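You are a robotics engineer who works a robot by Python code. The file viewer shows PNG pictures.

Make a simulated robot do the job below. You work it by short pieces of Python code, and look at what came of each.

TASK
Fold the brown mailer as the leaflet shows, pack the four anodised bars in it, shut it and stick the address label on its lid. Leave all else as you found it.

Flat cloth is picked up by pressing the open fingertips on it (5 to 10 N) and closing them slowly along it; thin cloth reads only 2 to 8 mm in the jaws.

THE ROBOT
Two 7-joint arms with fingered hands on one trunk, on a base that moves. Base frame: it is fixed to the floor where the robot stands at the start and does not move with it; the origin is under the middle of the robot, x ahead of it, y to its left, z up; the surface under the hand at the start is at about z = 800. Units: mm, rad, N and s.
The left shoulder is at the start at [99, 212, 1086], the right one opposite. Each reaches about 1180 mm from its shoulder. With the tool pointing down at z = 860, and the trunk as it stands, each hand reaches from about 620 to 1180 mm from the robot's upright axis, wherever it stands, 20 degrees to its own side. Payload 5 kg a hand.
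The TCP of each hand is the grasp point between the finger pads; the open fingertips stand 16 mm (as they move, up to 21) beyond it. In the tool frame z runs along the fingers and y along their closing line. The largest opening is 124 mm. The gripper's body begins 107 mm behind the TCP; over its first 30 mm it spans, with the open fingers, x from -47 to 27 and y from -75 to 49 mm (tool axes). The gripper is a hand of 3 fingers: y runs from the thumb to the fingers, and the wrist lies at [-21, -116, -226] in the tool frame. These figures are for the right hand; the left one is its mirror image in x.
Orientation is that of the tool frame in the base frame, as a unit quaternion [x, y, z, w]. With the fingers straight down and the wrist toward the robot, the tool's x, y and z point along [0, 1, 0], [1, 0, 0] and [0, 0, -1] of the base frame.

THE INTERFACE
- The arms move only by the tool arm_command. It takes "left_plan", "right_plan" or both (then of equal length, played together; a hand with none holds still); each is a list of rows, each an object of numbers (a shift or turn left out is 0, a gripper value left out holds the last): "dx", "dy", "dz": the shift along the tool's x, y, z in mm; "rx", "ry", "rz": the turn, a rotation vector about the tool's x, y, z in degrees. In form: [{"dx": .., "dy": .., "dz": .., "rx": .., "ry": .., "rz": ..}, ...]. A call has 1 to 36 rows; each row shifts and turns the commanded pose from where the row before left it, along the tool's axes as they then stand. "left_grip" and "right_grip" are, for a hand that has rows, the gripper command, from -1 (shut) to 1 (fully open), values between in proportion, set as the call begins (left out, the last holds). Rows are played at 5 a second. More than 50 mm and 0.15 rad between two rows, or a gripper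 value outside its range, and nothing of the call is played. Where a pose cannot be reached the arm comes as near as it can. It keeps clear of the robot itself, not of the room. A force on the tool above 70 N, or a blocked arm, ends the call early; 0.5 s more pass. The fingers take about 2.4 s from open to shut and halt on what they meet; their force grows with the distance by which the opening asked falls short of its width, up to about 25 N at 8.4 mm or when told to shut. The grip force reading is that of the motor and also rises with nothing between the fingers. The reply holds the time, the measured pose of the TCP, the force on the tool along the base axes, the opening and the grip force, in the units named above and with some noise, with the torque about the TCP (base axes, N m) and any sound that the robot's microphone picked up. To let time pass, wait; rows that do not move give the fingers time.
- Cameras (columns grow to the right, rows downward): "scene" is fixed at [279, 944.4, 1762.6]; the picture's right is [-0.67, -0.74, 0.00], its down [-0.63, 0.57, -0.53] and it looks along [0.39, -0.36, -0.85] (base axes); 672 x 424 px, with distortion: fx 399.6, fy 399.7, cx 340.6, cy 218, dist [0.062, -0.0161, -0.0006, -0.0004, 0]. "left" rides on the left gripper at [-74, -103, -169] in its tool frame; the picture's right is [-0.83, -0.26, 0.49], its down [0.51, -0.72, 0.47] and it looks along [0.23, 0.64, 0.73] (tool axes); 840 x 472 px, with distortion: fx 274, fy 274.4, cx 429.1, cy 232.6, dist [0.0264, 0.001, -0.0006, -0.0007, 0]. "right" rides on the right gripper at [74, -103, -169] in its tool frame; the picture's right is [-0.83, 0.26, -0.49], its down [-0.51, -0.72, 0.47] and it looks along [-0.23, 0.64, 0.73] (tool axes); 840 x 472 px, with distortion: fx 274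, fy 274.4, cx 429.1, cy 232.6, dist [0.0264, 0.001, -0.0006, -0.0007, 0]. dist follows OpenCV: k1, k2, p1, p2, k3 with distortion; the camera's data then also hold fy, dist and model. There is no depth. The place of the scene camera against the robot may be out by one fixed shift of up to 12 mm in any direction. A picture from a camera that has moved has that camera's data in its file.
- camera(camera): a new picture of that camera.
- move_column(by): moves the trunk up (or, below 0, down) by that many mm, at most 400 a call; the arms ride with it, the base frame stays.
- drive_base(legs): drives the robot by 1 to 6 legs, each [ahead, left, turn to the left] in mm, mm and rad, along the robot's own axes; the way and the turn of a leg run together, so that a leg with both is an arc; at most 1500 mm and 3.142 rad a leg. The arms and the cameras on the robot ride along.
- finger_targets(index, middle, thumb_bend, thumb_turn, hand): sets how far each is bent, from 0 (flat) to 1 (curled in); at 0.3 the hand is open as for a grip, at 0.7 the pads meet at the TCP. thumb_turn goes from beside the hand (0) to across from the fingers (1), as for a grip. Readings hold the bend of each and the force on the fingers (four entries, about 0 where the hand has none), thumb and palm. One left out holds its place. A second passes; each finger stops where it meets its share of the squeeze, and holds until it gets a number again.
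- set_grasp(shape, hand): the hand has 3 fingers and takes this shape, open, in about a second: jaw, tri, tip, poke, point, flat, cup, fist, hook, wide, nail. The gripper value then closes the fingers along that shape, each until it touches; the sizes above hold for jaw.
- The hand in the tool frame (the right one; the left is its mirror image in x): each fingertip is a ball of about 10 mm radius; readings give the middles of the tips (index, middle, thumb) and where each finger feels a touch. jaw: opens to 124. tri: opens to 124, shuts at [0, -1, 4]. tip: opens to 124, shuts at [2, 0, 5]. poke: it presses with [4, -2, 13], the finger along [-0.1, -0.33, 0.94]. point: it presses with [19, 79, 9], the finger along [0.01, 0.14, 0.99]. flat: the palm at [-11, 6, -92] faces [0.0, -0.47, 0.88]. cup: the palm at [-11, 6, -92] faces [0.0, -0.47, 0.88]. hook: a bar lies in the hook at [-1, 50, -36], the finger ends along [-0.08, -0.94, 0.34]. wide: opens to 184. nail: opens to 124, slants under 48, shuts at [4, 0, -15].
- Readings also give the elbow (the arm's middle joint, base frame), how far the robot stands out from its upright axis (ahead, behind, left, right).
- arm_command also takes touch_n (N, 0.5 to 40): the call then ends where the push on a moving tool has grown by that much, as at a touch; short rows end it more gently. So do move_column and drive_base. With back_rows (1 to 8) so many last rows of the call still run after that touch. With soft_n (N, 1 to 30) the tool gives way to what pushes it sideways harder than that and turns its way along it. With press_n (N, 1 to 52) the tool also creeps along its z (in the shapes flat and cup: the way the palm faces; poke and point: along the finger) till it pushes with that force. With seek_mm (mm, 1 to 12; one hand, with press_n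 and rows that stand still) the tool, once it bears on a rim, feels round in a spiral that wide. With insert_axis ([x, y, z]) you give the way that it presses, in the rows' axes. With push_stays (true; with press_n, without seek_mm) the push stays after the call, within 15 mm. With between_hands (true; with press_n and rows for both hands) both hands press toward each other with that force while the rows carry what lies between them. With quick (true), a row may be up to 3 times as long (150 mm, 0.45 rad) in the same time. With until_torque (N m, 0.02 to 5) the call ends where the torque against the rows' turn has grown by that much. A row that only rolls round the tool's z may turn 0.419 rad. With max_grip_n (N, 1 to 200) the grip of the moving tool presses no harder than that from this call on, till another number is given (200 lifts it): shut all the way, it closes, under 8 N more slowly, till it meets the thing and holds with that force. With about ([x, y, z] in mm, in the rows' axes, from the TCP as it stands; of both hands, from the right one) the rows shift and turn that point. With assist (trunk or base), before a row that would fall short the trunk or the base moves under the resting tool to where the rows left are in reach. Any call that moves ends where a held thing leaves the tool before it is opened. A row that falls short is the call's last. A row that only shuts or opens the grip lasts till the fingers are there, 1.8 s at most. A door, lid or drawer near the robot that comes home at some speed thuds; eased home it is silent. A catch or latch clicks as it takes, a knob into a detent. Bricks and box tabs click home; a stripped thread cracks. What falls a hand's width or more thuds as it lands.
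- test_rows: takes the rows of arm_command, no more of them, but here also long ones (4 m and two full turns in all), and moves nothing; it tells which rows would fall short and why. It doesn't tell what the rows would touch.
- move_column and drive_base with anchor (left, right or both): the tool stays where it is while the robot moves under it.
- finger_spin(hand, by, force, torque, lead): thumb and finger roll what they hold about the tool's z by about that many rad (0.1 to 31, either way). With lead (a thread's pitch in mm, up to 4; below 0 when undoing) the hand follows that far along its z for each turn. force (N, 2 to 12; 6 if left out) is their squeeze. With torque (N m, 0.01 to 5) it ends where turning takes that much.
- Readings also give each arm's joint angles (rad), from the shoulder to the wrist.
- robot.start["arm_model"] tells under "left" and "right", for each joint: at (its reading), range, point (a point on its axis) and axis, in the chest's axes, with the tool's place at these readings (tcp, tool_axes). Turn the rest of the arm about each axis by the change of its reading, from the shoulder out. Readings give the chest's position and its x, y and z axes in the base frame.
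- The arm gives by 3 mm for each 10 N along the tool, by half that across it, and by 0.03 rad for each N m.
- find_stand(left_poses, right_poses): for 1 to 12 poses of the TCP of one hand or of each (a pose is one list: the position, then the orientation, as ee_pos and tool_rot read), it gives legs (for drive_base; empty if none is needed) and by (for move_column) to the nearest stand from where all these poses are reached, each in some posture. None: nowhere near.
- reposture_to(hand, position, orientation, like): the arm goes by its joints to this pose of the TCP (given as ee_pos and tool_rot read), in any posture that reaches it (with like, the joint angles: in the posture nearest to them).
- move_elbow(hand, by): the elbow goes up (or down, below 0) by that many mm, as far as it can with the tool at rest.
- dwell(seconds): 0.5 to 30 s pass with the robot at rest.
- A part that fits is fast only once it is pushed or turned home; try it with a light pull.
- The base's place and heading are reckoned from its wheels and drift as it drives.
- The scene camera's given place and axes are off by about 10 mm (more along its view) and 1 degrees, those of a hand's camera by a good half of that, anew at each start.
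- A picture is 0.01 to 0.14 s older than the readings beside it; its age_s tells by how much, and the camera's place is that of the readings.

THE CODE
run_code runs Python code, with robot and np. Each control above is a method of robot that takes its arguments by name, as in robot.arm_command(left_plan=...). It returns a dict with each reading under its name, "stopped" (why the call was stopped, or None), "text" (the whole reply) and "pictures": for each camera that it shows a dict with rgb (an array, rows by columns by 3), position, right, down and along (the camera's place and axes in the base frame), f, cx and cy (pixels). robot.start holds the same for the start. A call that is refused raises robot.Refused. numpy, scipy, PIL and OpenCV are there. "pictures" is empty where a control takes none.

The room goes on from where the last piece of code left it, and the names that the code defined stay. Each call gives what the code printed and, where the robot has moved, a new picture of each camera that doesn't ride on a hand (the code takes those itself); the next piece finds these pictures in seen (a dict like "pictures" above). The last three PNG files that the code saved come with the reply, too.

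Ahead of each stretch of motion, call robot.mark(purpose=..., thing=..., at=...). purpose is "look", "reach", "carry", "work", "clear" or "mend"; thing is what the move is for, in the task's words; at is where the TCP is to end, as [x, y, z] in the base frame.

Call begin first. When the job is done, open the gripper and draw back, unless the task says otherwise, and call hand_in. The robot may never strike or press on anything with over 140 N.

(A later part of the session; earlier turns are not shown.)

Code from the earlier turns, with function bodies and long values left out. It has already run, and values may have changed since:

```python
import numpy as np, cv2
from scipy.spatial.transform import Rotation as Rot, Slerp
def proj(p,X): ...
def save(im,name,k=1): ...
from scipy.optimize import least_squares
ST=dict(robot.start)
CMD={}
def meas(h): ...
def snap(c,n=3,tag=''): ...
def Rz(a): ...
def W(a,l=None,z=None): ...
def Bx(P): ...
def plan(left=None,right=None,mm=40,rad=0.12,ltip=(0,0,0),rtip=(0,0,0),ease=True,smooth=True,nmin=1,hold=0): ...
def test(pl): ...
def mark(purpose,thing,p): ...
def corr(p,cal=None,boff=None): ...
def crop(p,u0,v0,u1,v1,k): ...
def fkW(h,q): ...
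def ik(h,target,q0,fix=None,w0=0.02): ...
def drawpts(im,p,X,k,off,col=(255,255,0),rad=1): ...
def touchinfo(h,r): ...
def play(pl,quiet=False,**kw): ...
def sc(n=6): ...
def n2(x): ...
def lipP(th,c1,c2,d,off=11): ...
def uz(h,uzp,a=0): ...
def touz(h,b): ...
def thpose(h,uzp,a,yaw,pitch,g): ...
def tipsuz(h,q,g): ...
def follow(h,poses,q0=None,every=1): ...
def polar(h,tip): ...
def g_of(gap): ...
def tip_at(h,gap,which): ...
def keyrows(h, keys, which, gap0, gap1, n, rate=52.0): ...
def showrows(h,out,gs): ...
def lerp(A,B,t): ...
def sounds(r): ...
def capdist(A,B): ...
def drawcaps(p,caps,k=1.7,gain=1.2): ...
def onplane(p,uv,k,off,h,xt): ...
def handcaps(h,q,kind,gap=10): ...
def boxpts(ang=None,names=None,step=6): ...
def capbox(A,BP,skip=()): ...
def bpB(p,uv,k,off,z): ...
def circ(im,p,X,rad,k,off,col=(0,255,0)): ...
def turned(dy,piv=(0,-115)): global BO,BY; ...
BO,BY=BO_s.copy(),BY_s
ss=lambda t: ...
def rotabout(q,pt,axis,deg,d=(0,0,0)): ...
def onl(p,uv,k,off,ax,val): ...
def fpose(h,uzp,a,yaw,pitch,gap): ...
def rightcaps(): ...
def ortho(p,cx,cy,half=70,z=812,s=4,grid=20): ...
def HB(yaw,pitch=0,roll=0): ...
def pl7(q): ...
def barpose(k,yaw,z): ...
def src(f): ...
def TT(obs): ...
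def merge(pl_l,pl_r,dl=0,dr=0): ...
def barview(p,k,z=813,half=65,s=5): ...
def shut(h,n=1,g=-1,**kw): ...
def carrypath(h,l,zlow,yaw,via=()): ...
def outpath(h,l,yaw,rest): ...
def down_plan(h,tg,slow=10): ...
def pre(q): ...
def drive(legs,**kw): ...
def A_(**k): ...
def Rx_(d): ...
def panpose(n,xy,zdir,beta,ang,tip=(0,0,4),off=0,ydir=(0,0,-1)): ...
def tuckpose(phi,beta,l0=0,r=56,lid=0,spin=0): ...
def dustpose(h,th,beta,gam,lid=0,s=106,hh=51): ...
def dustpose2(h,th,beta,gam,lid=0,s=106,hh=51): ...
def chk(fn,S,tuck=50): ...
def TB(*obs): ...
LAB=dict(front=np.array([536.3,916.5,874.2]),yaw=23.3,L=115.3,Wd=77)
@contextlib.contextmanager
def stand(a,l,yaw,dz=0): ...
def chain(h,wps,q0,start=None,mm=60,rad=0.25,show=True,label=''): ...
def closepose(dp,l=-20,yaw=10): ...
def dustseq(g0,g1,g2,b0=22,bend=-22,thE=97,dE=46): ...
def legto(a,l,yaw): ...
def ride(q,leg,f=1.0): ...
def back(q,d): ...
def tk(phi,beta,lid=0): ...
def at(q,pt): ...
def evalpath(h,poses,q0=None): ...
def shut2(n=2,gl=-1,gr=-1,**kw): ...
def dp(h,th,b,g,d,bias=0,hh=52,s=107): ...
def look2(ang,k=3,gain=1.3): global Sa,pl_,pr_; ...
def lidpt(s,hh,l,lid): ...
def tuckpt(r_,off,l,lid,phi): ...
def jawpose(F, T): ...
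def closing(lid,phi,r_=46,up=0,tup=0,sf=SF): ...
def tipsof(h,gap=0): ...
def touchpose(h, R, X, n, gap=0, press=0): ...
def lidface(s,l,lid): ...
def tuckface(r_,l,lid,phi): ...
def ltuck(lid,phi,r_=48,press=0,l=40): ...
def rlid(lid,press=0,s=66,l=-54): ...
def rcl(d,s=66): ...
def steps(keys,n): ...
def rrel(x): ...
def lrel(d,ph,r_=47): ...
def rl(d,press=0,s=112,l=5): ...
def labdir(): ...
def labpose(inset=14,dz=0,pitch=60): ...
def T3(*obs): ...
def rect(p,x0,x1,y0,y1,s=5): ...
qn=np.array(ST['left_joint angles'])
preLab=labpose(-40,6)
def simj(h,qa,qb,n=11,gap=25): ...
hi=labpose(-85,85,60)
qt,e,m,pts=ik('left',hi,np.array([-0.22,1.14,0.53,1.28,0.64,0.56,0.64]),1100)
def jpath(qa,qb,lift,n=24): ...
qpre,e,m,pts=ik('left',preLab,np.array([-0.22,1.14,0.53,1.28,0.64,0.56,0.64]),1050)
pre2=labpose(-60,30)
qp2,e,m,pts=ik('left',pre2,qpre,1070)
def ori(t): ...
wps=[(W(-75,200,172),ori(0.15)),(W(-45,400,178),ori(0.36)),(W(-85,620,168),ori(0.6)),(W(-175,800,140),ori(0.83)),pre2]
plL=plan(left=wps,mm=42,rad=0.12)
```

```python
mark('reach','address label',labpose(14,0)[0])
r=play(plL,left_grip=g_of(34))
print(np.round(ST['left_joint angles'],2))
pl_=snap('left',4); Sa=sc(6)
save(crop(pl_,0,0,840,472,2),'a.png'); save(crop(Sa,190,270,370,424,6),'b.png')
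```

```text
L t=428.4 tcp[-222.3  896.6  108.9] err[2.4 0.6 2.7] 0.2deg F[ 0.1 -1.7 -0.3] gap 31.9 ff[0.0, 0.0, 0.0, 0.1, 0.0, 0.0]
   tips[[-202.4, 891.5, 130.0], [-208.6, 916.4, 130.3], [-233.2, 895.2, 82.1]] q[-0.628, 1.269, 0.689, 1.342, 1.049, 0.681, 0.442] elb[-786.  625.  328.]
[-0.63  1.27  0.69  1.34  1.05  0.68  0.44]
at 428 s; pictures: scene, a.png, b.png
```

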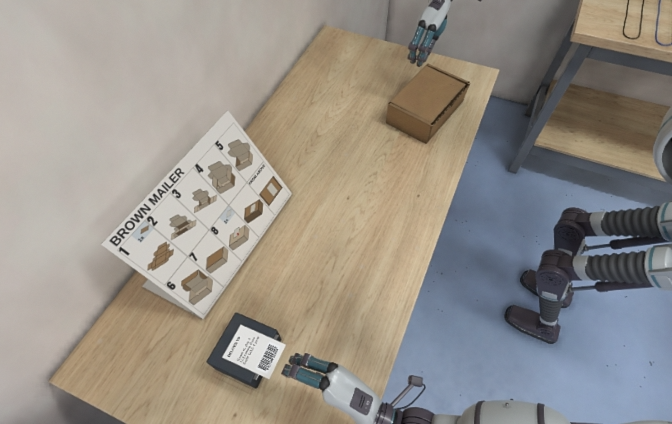

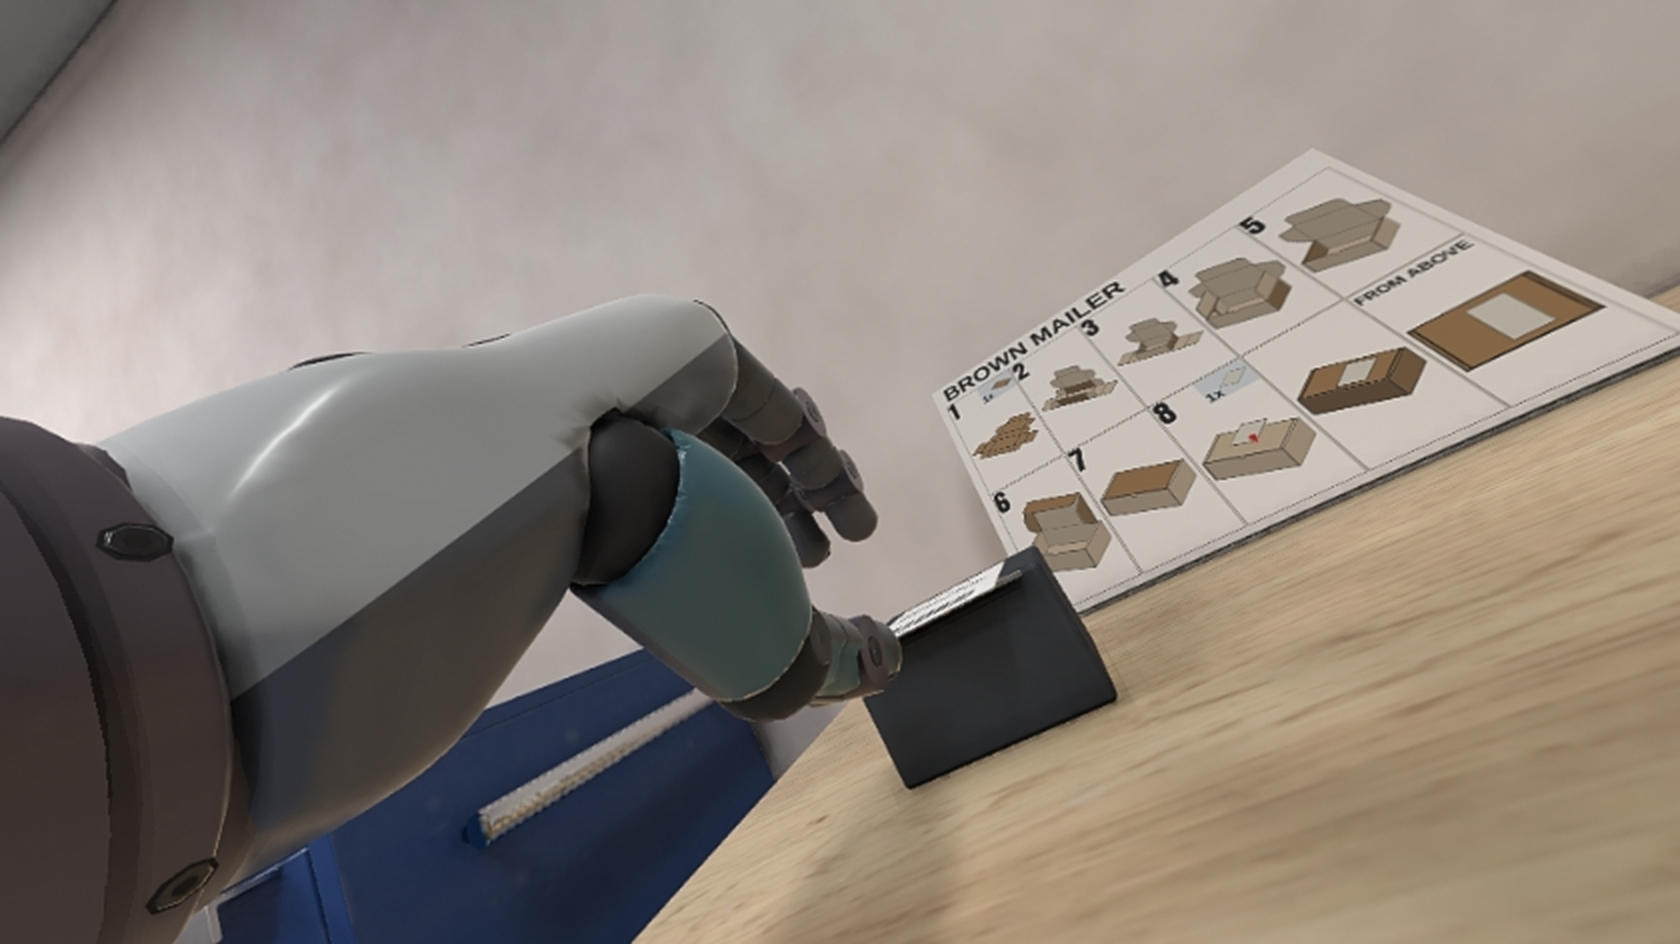

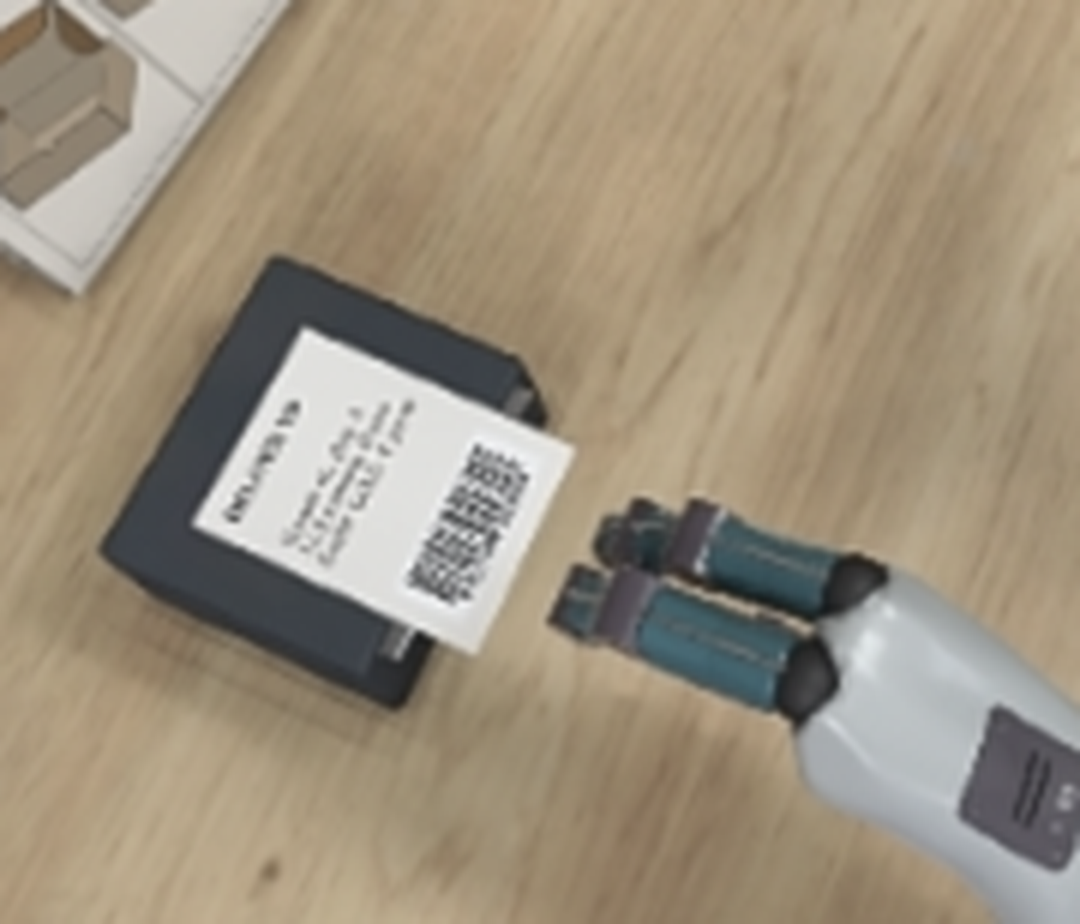

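```python
def labcorners(front=None,yaw=None):
    f=LAB['front'] if front is None else front; a=np.radians(LAB['yaw'] if yaw is None else yaw)
    d=np.array([np.cos(a),np.sin(a),0]); l=np.array([-d[1],d[0],0])
    return np.array([f+l*38.5,f-l*38.5,f-l*38.5+d*115.3,f+l*38.5+d*115.3])
def polyover(p,P,box,k,gain=1,extra_pts=None,step=4):
    im=crop(p,*box,k); im=np.clip(im*float(gain),0,255).astype(np.uint8); pts=[]
    for a,b in zip(P,np.roll(P,-1,0)):
        m=max(1,int(np.linalg.norm(b-a)/step)); pts+=[a+(b-a)*i/m for i in range(m)]
    drawpts(im,corr(p),np.array(pts),k,box[:2],(255,0,0),1)
    if extra_pts is not None: drawpts(im,corr(p),np.array(extra_pts),k,box[:2],(0,255,0),3)
    return im
print([k for k in ST if 'left' in k])
tips=np.array(ST['left_fingertips']) if 'left_fingertips' in ST else None
save(polyover(pl_,labcorners(),(390,230,570,400),6,1.3,tips),'a.png')
save(polyover(Sa,labcorners(),(200,300,340,400),9,1,tips),'b.png')
```

```text
['left_ee_pos', 'left_tool_rot', 'left_contact_force', 'left_ft_torque', 'left_finger_gap', 'left_gripper_force', 'left_shape', 'left_bend', 'left_finger forces', 'left_fingertips', 'left_joint angles', 'left_elbow', 'trunk travel left (down, up)', "left joints allow a turn about the tool's z of", 'left_touch', 'stopped in row 6 (left hand)', 'left_mean force', 'left_still pressing with', 'stopped in row 4 (left hand)']
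at 428 s; pictures: a.png, b.png
```

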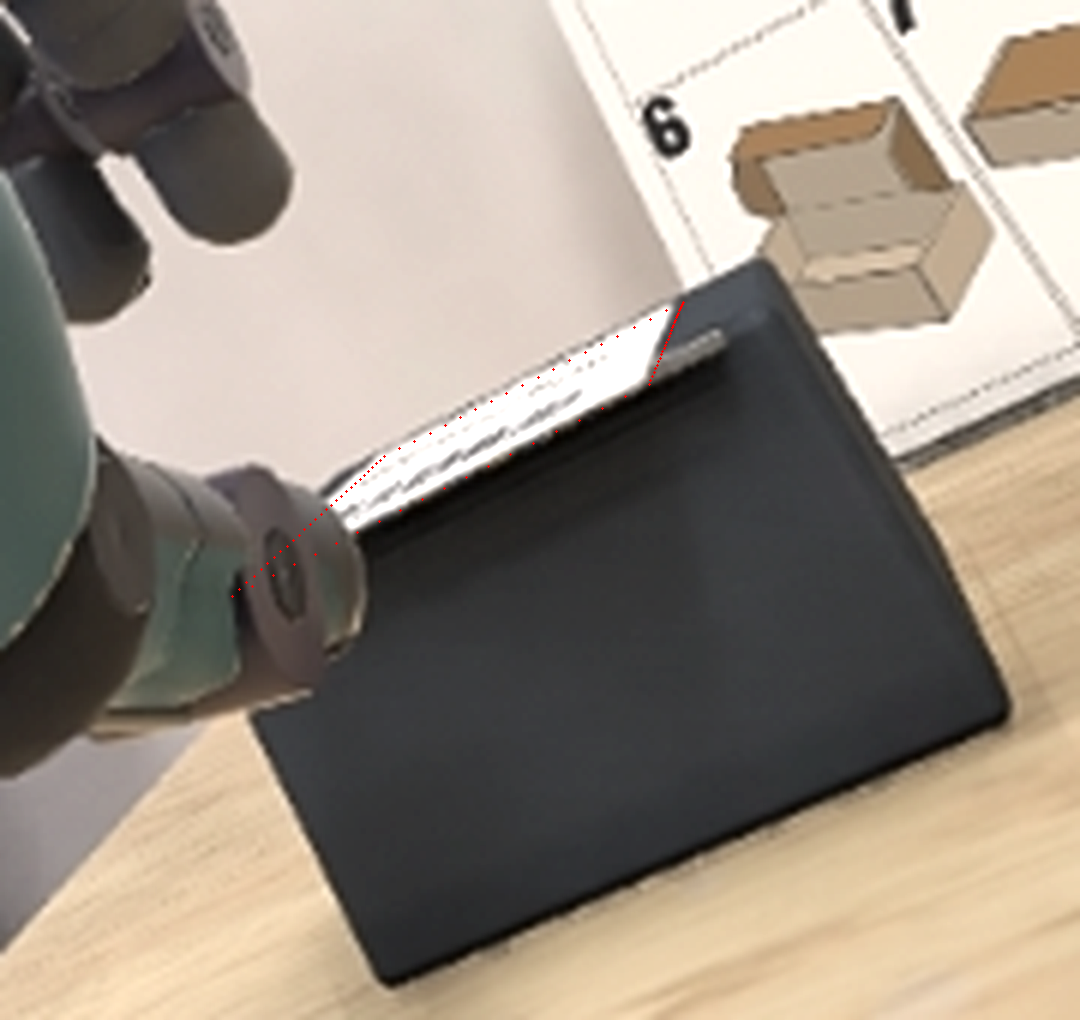

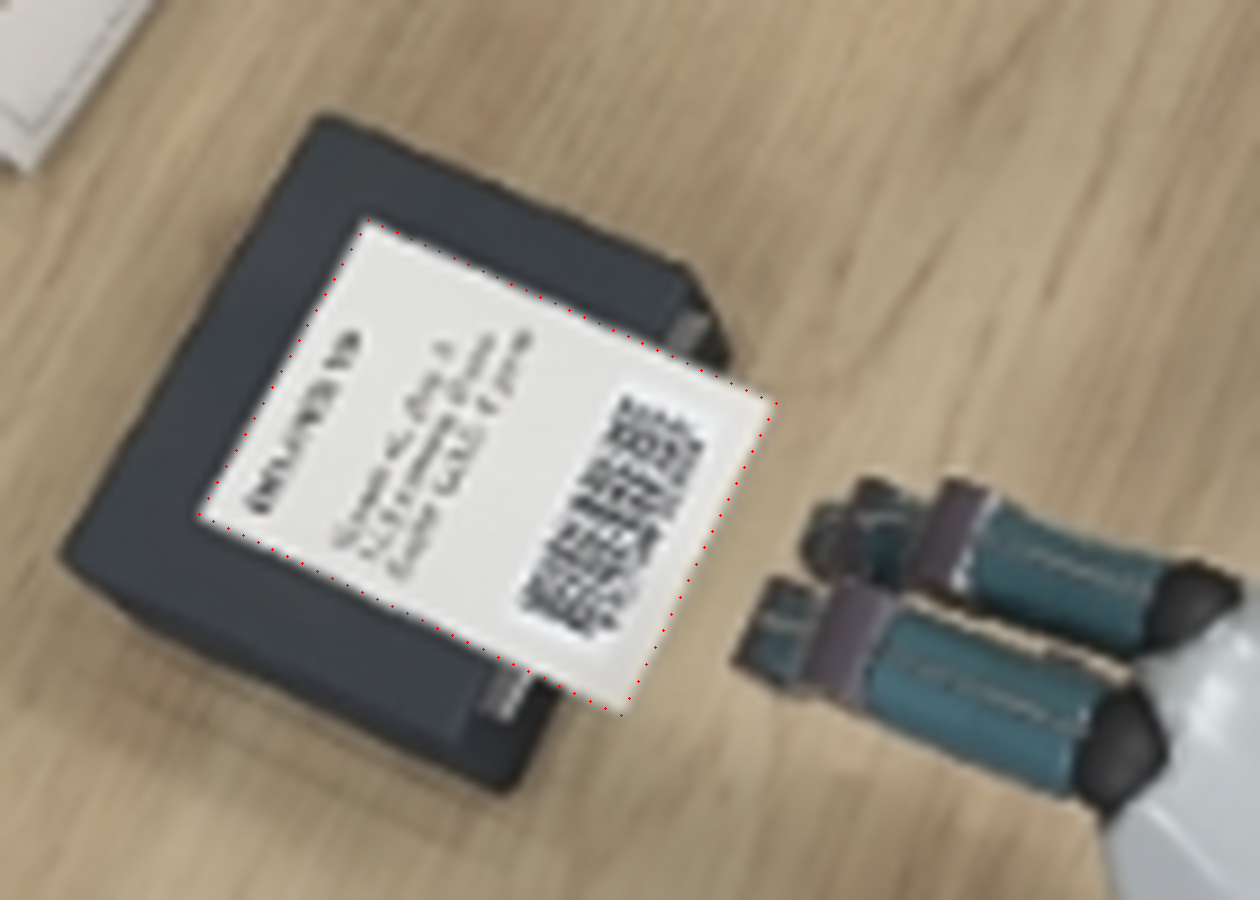

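```python
pl=plan(left=[labpose(-24,4),labpose(14,-1.0)],mm=18,rad=0.1)
r=play(pl)
print('target',Bx(labpose(14,0)[0]).round(1))
pl_=snap('left',4); Sa=sc(4)
save(polyover(pl_,labcorners(),(370,200,600,400),5,1.3),'a.png')
save(polyover(Sa,labcorners(),(200,300,340,400),9,1),'b.png')
```

```text
L t=430.2 tcp[-153.6  912.9   75.6] err[-0.8 -0.6  0.4] 0.2deg F[-0.3  0.5 -0.1] gap 32.0 ff[0.1, 0.0, 0.0, 0.0, 0.0, 0.1]
   tips[[-133.7, 907.8, 96.6], [-139.9, 932.7, 97.0], [-164.5, 911.5, 48.8]] q[0.014, 1.431, -0.087, 1.14, 1.222, 0.78, 0.407] elb[-691.  639.  330.]
target [-152.8  913.5   76.2]
at 430 s; pictures: scene, a.png, b.png
```

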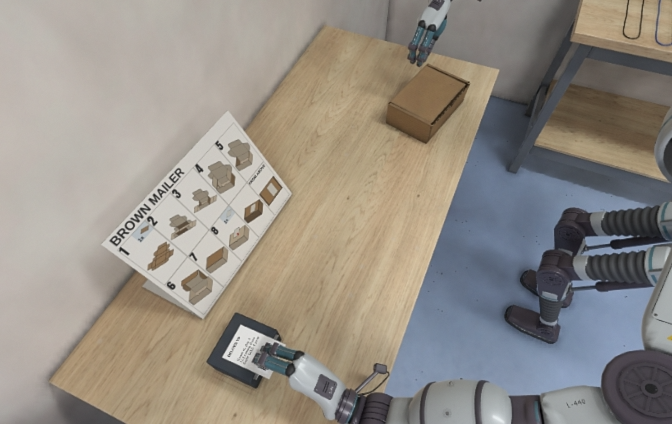

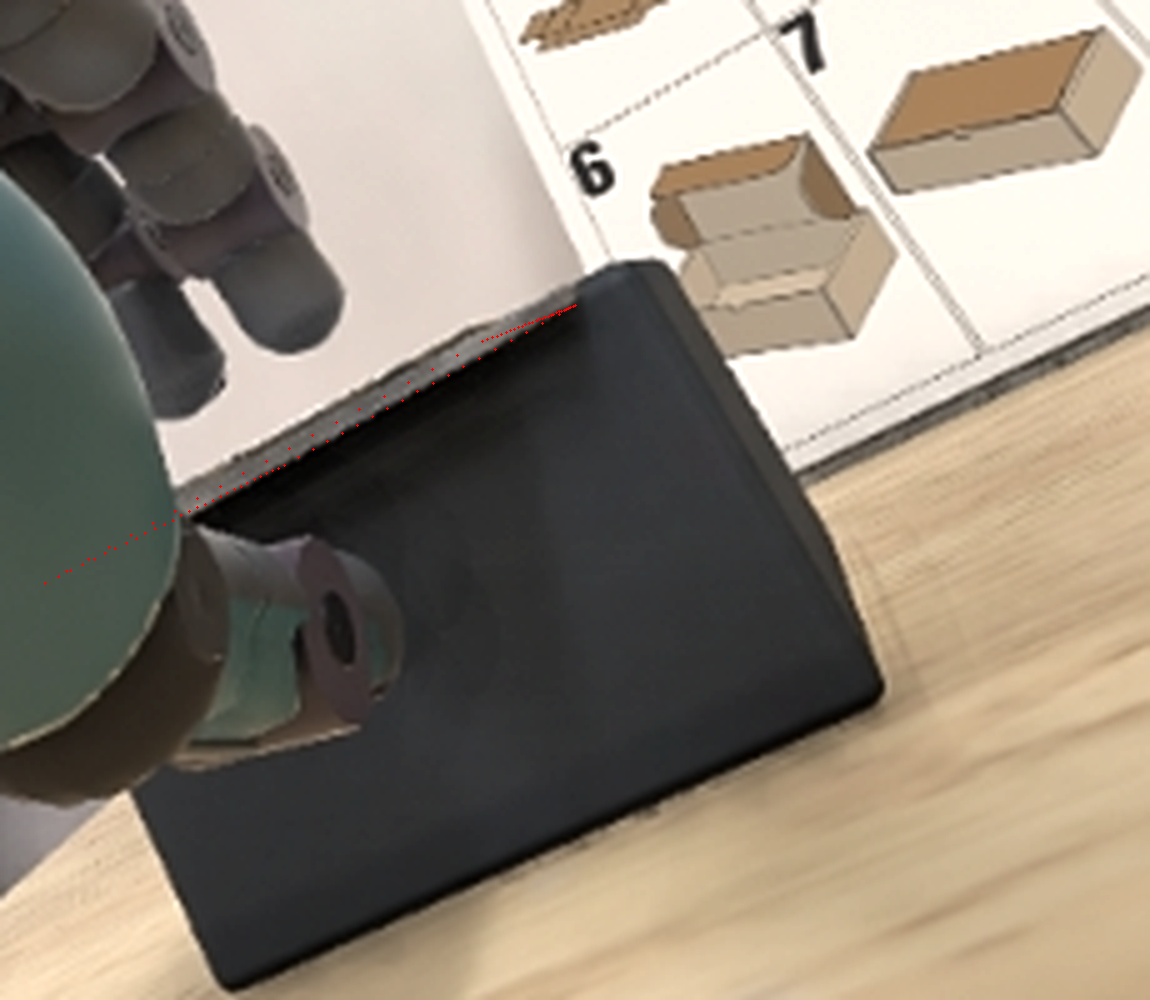

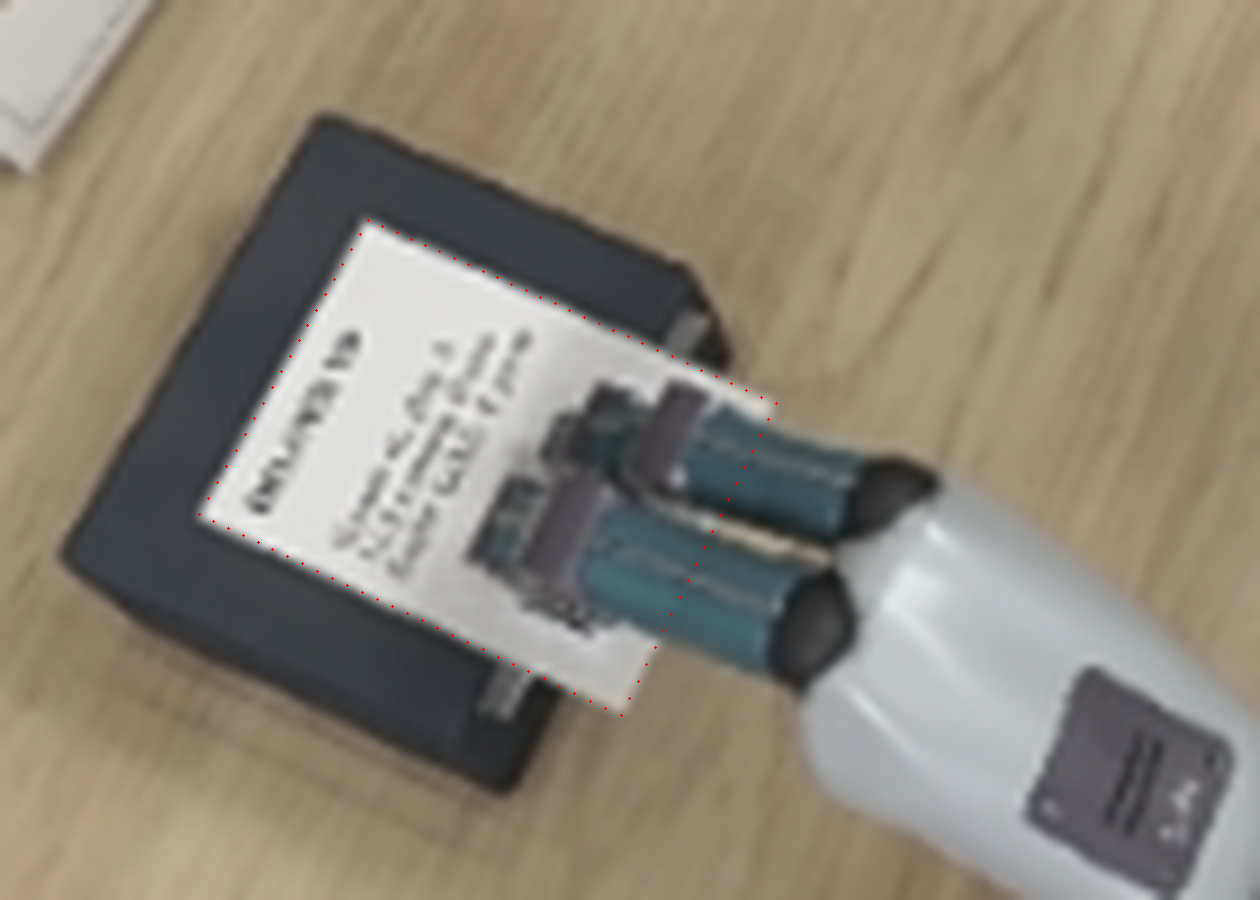

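```python
pl=plan(left=[labpose(16,2.5)],mm=2,rad=0.1,hold=2)
r=play(pl,left_grip=-1,max_grip_n=8)
r=shut('left',2,max_grip_n=8)
pl_=snap('left',4); Sa=sc(4)
save(polyover(pl_,labcorners(),(370,200,600,400),5,1.3),'a.png')
save(polyover(Sa,labcorners(),(200,300,340,400),9,1),'b.png')
```

```text
>> left_mean force: [-0.19, -0.27, 2.18] | left_touch: [[-7.8, 3.0, 9.0], [18.7, 5.4, 12.6], [0.1, -8.1, -10.7]] | right_mean force: [0.36, -0.01, 0.2]
L t=433.0 tcp[-151.1  914.9   79.7] err[-0.3  0.9  1. ] 0.3deg F[-1.5  0.2  1.3] gap 0.0 ff[8.0, 2.9, 0.0, 0.1, 8.9, 0.2]
   tips[[-140.1, 909.1, 85.2], [-145.8, 931.4, 86.3], [-153.2, 914.1, 67.4]] q[0.017, 1.431, -0.086, 1.138, 1.22, 0.782, 0.408] elb[-690.  643.  329.]
  >> left_mean force: [-0.42, -0.2, 1.95] | left_touch: [[-7.8, 3.5, 8.7], [17.8, 4.7, 12.2], [-0.5, -7.1, -10.0]] | right_mean force: [0.02, 0.42, 0.21]
L t=433.5 tcp[-151.1  914.9   79.8] err[-0.4  0.4  0.8] 0.2deg F[-0.7 -0.3  2.4] gap 0.0 ff[7.8, 3.0, 0.1, 0.1, 8.7, 0.1]
   tips[[-140.1, 909.1, 85.3], [-145.8, 931.4, 86.4], [-153.2, 914.1, 67.5]] q[0.017, 1.431, -0.086, 1.138, 1.22, 0.78, 0.408] elb[-693.  641.  331.]
  touch left 0 rel ball (box axes) [-0.2  0.4 -6.8] at [-140.2  909.5   78.5]
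  touch left 1 rel ball (box axes) [ 3.   3.9 -8.5] at [-142.8  935.3   77.9]
  touch left 2 rel ball (box axes) [-9.7 -2.6 11.1] at [-162.9  911.5   78.6]
at 434 s; pictures: scene, a.png, b.png
```

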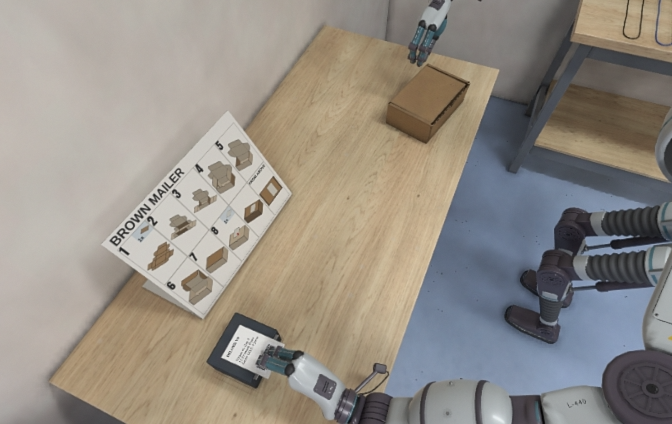

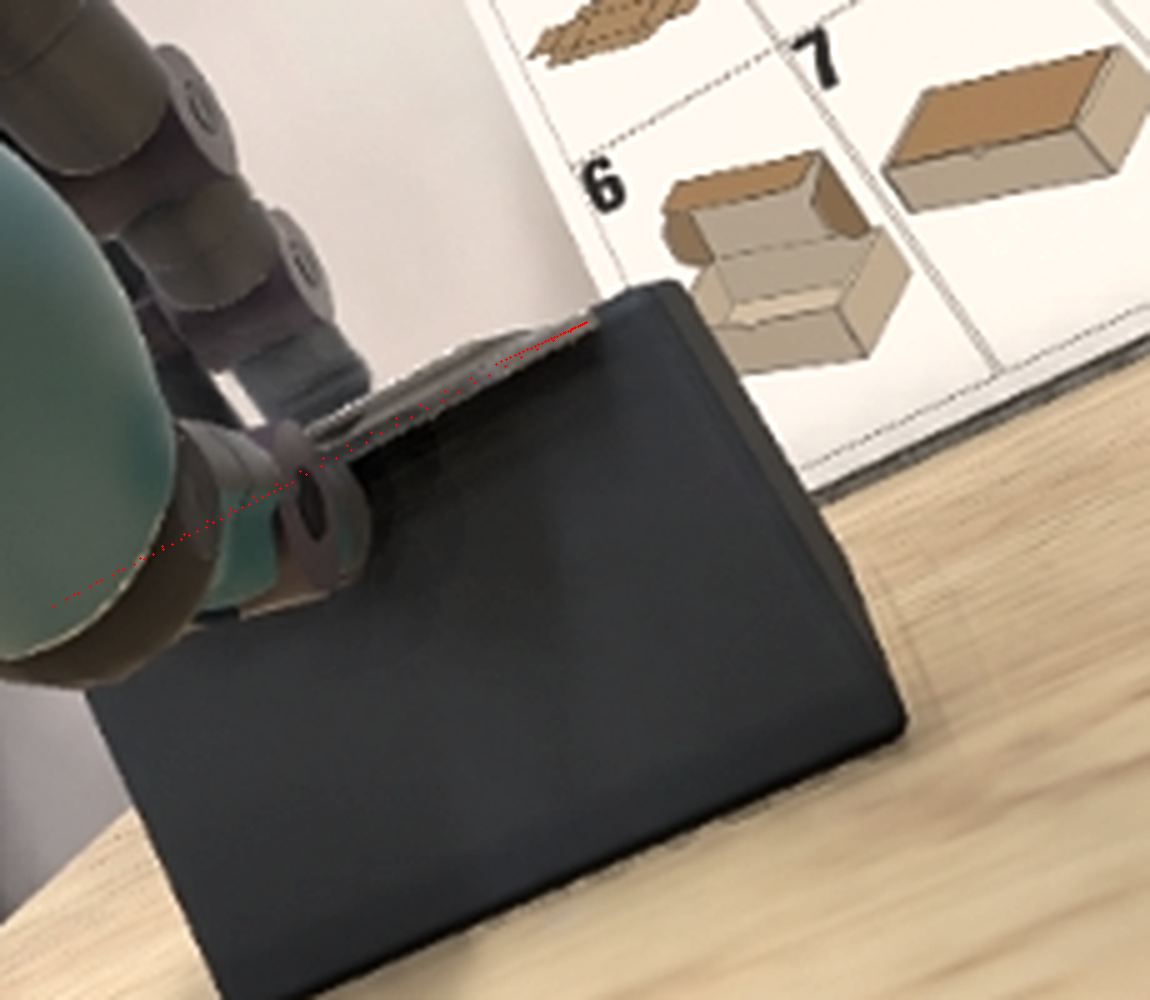

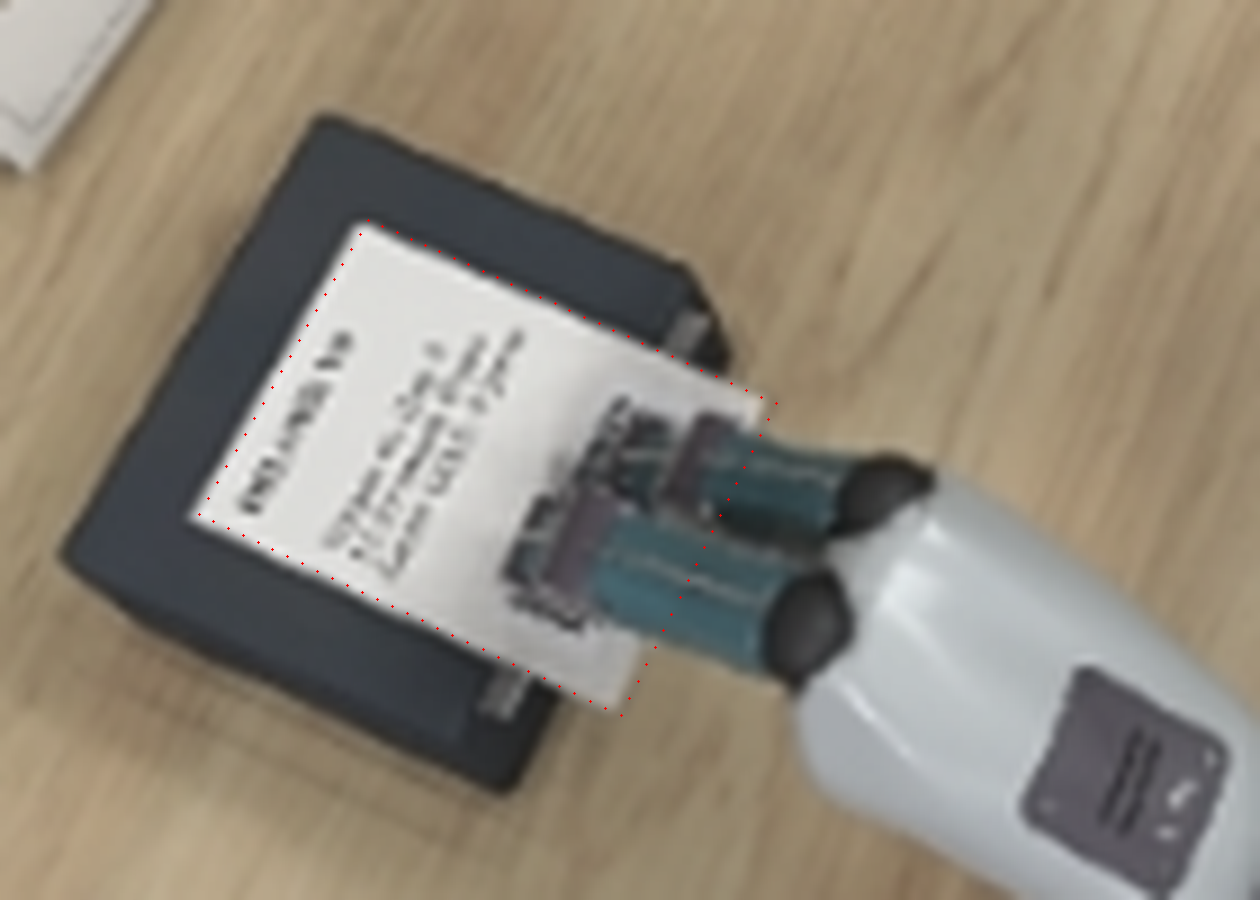

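```python
mark('carry','address label',W(-39,-21,108))
pl=plan(left=[labpose(15,30),labpose(4,80)],mm=9,rad=0.1)
r=play(pl); touchinfo('left',r)
pl_=snap('left',4); Sa=sc(6)
save(crop(pl_,330,170,630,420,4),'a.png')
save(crop(Sa,190,290,350,410,8),'b.png')
```

```text
>> left_touch: [[-7.8, -1.4, 4.8], [17.4, 1.3, 4.4], [-0.8, 0.0, 2.9]]
L t=436.1 tcp[-163.6  911.5  157. ] err[-1.   0.4  0.8] 0.2deg F[0.2 0.2 0.6] gap 0.0 ff[3.5, 1.3, 0.0, 0.1, 4.8, 0.0]
   tips[[-153.7, 906.1, 160.9], [-159.3, 928.9, 163.0], [-165.5, 910.7, 149.2]] q[-0.482, 1.337, 0.649, 1.288, 1.0, 0.574, 0.504] elb[-749.  632.  334.]
  touch left 0 rel ball (box axes) [-4.6 -1.3 -7.5] at [-158.4  904.8  153.4]
  touch left 1 rel ball (box axes) [-4.   0.6 -7.1] at [-163.3  929.5  156. ]
  touch left 2 rel ball (box axes) [4.6 0.7 6.4] at [-160.9  911.3  155.5]
at 436 s; pictures: scene, a.png, b.png
```

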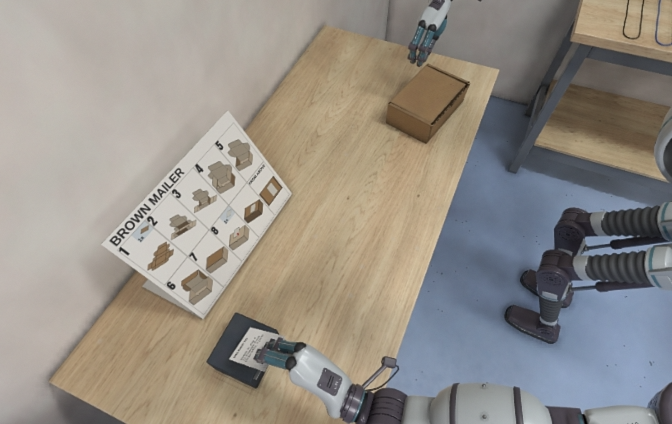

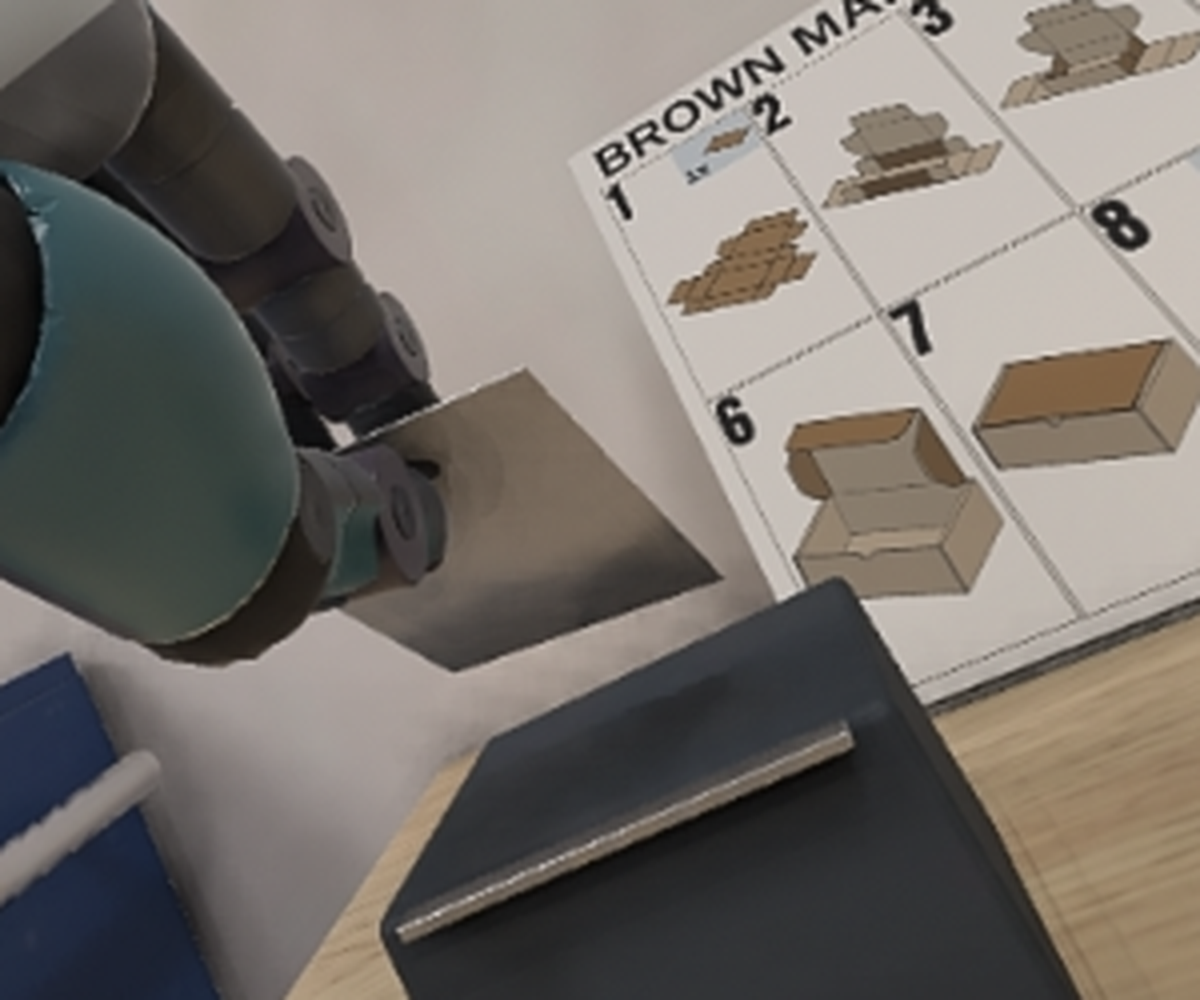

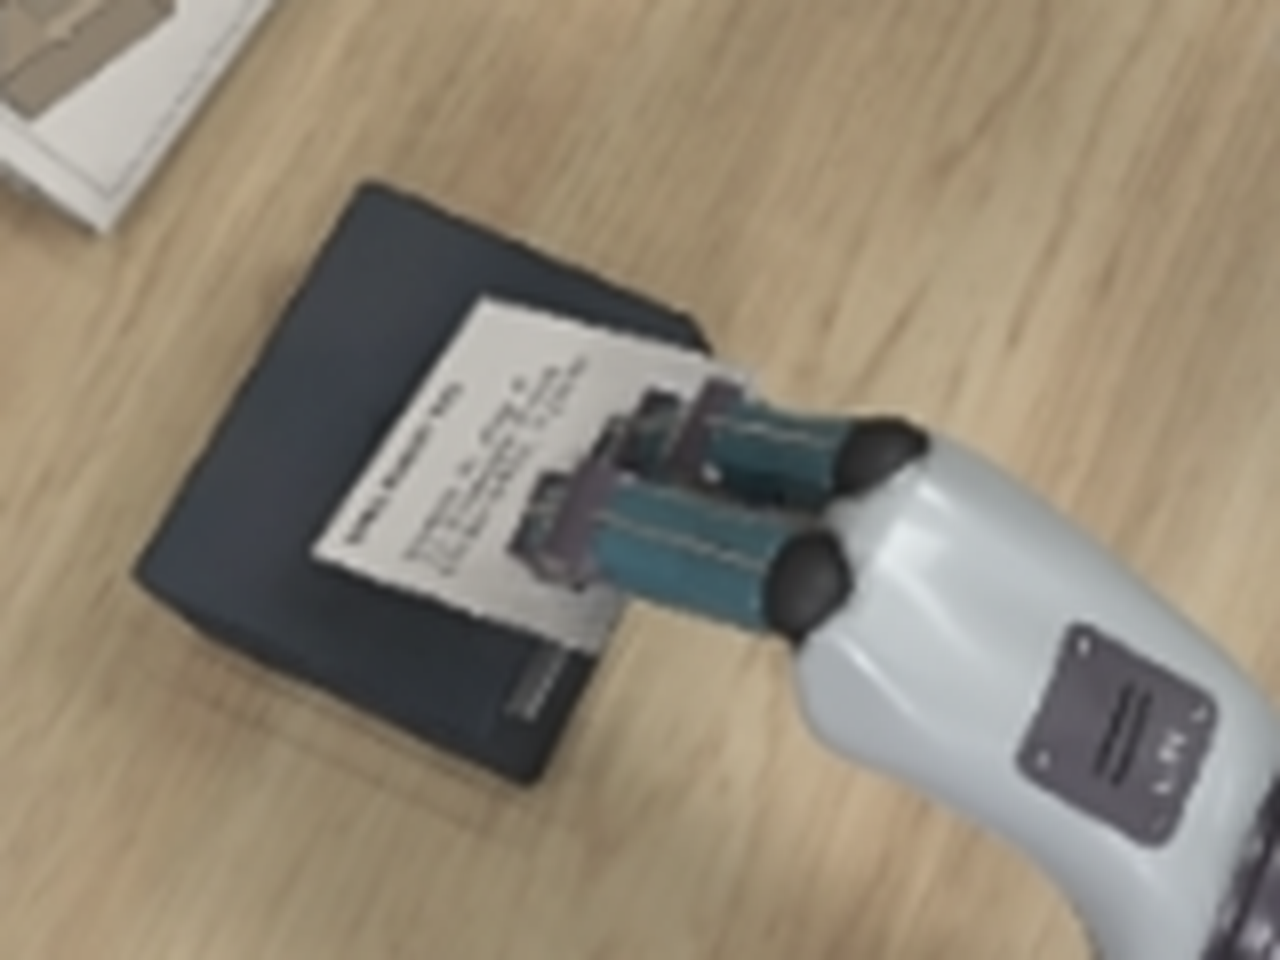

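```python
LC=np.array([[0,38.5,0],[0,-38.5,0],[115.3,-38.5,0],[115.3,38.5,0.]])  # FL, FR, BR, BL in label frame
def fitlab(obs,P0,R0,show=True):
    def f(x):
        R=Rot.from_rotvec(x[3:]).as_matrix()@R0; P=P0+x[:3]; out=[]
        for p,i,uv,k,off,w in obs:
            out.append(w*(proj(corr(p),P+R@LC[i])[0]-(np.array(uv)/k-0.5+np.array(off))))
        return np.r_[np.concatenate(out),x[:3]*0.01,x[3:]*0.5]
    s=least_squares(f,np.zeros(6)); R=Rot.from_rotvec(s.x[3:]).as_matrix()@R0; P=P0+s.x[:3]
    if show:
        print('res',s.fun[:-6].round(1).tolist()); print('corners box',np.array([Bx(P+R@c) for c in LC]).round(1).tolist())
        print('yaw,pitch,roll (box)',Rot.from_matrix(Rz(-BY)@R).as_euler('ZYX',degrees=True).round(1))
    return P,R
Pm,Rm=meas('left')
R0=np.c_[Rm[:,2],np.cross(Rm[:,1],Rm[:,2]),Rm[:,1]]
obs=[(pl_,1,(526,368),4,(330,170),1),(pl_,2,(722,577),4,(330,170),1),(pl_,3,(455,671),4,(330,170),1),(Sa,2,(485,296),8,(190,290),1),(Sa,3,(311,553),8,(190,290),1),(Sa,0,(600,657),8,(190,290),0.5)]
Pl,Rl=fitlab(obs,Pm-Rm[:,2]*12,R0)
LinH=(Rm.T@(Pl-Pm),Rm.T@Rl); print(LinH[0].round(1)); print(LinH[1].round(3))
Pq=np.array([Pl+Rl@c for c in LC])
save(polyover(pl_,Pq,(330,170,630,420),4,1.3),'a.png'); save(polyover(Sa,Pq,(190,290,350,410),8),'b.png')
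```

```text
res [-0.1, 0.0, 0.7, -0.3, -0.4, 0.0, -0.3, 0.3, -0.0, 0.2, -0.1, 0.0]
corners box [[-180.0, 946.8, 168.0], [-166.0, 871.4, 160.5], [-72.1, 895.2, 97.8], [-86.1, 970.5, 105.4]]
yaw,pitch,roll (box) [14.2 32.9  6.7]
[ -0.1   1.4 -12. ]
[[ 0.006  0.994 -0.11 ]
 [-0.05   0.11   0.993]
 [ 0.999 -0.     0.05 ]]
at 436 s; pictures: a.png, b.png
```

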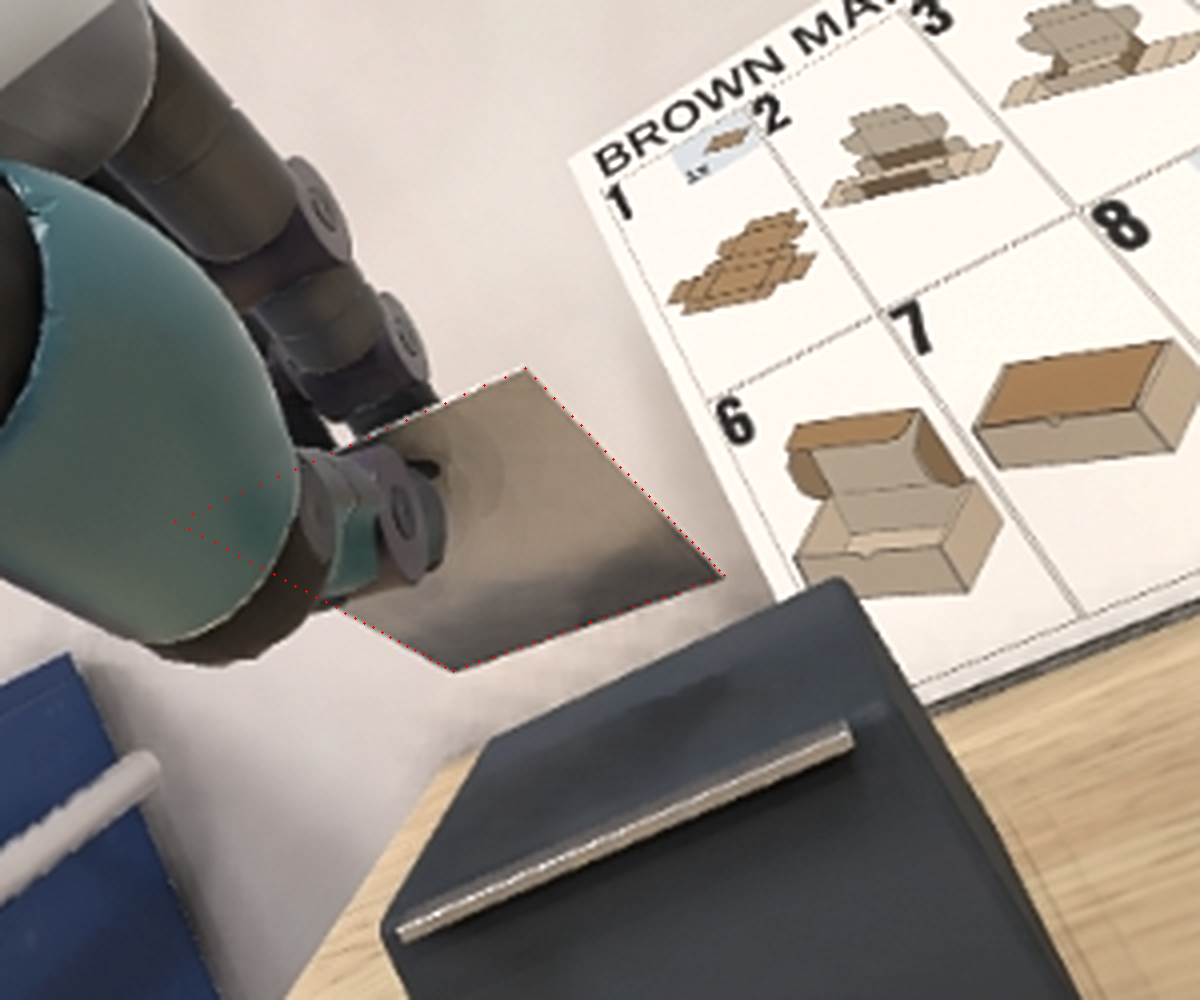

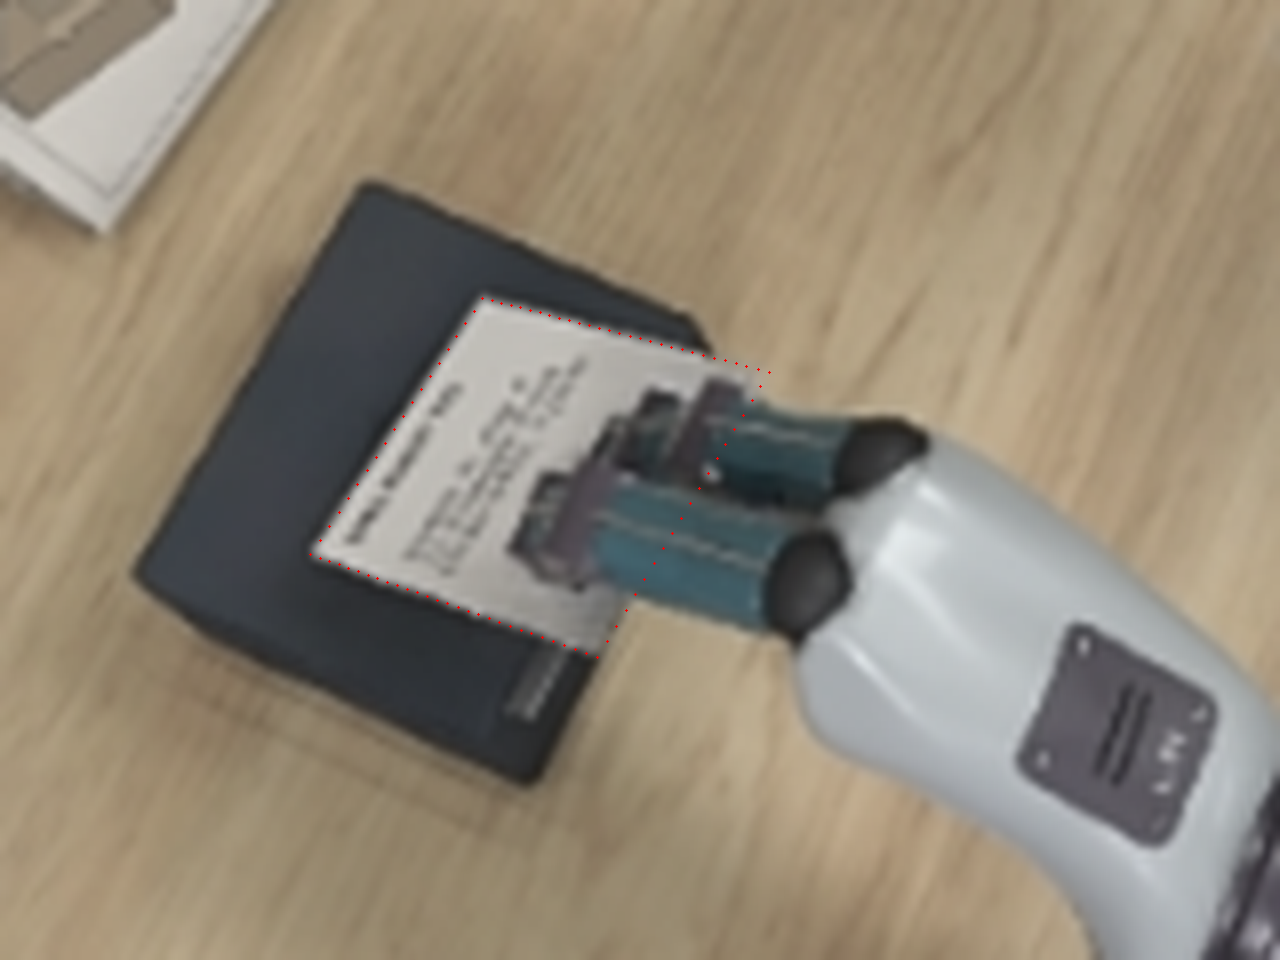

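```python
save(crop(pl_,660,130,840,260,9),'a.png')
```

```text
at 436 s; pictures: a.png
```

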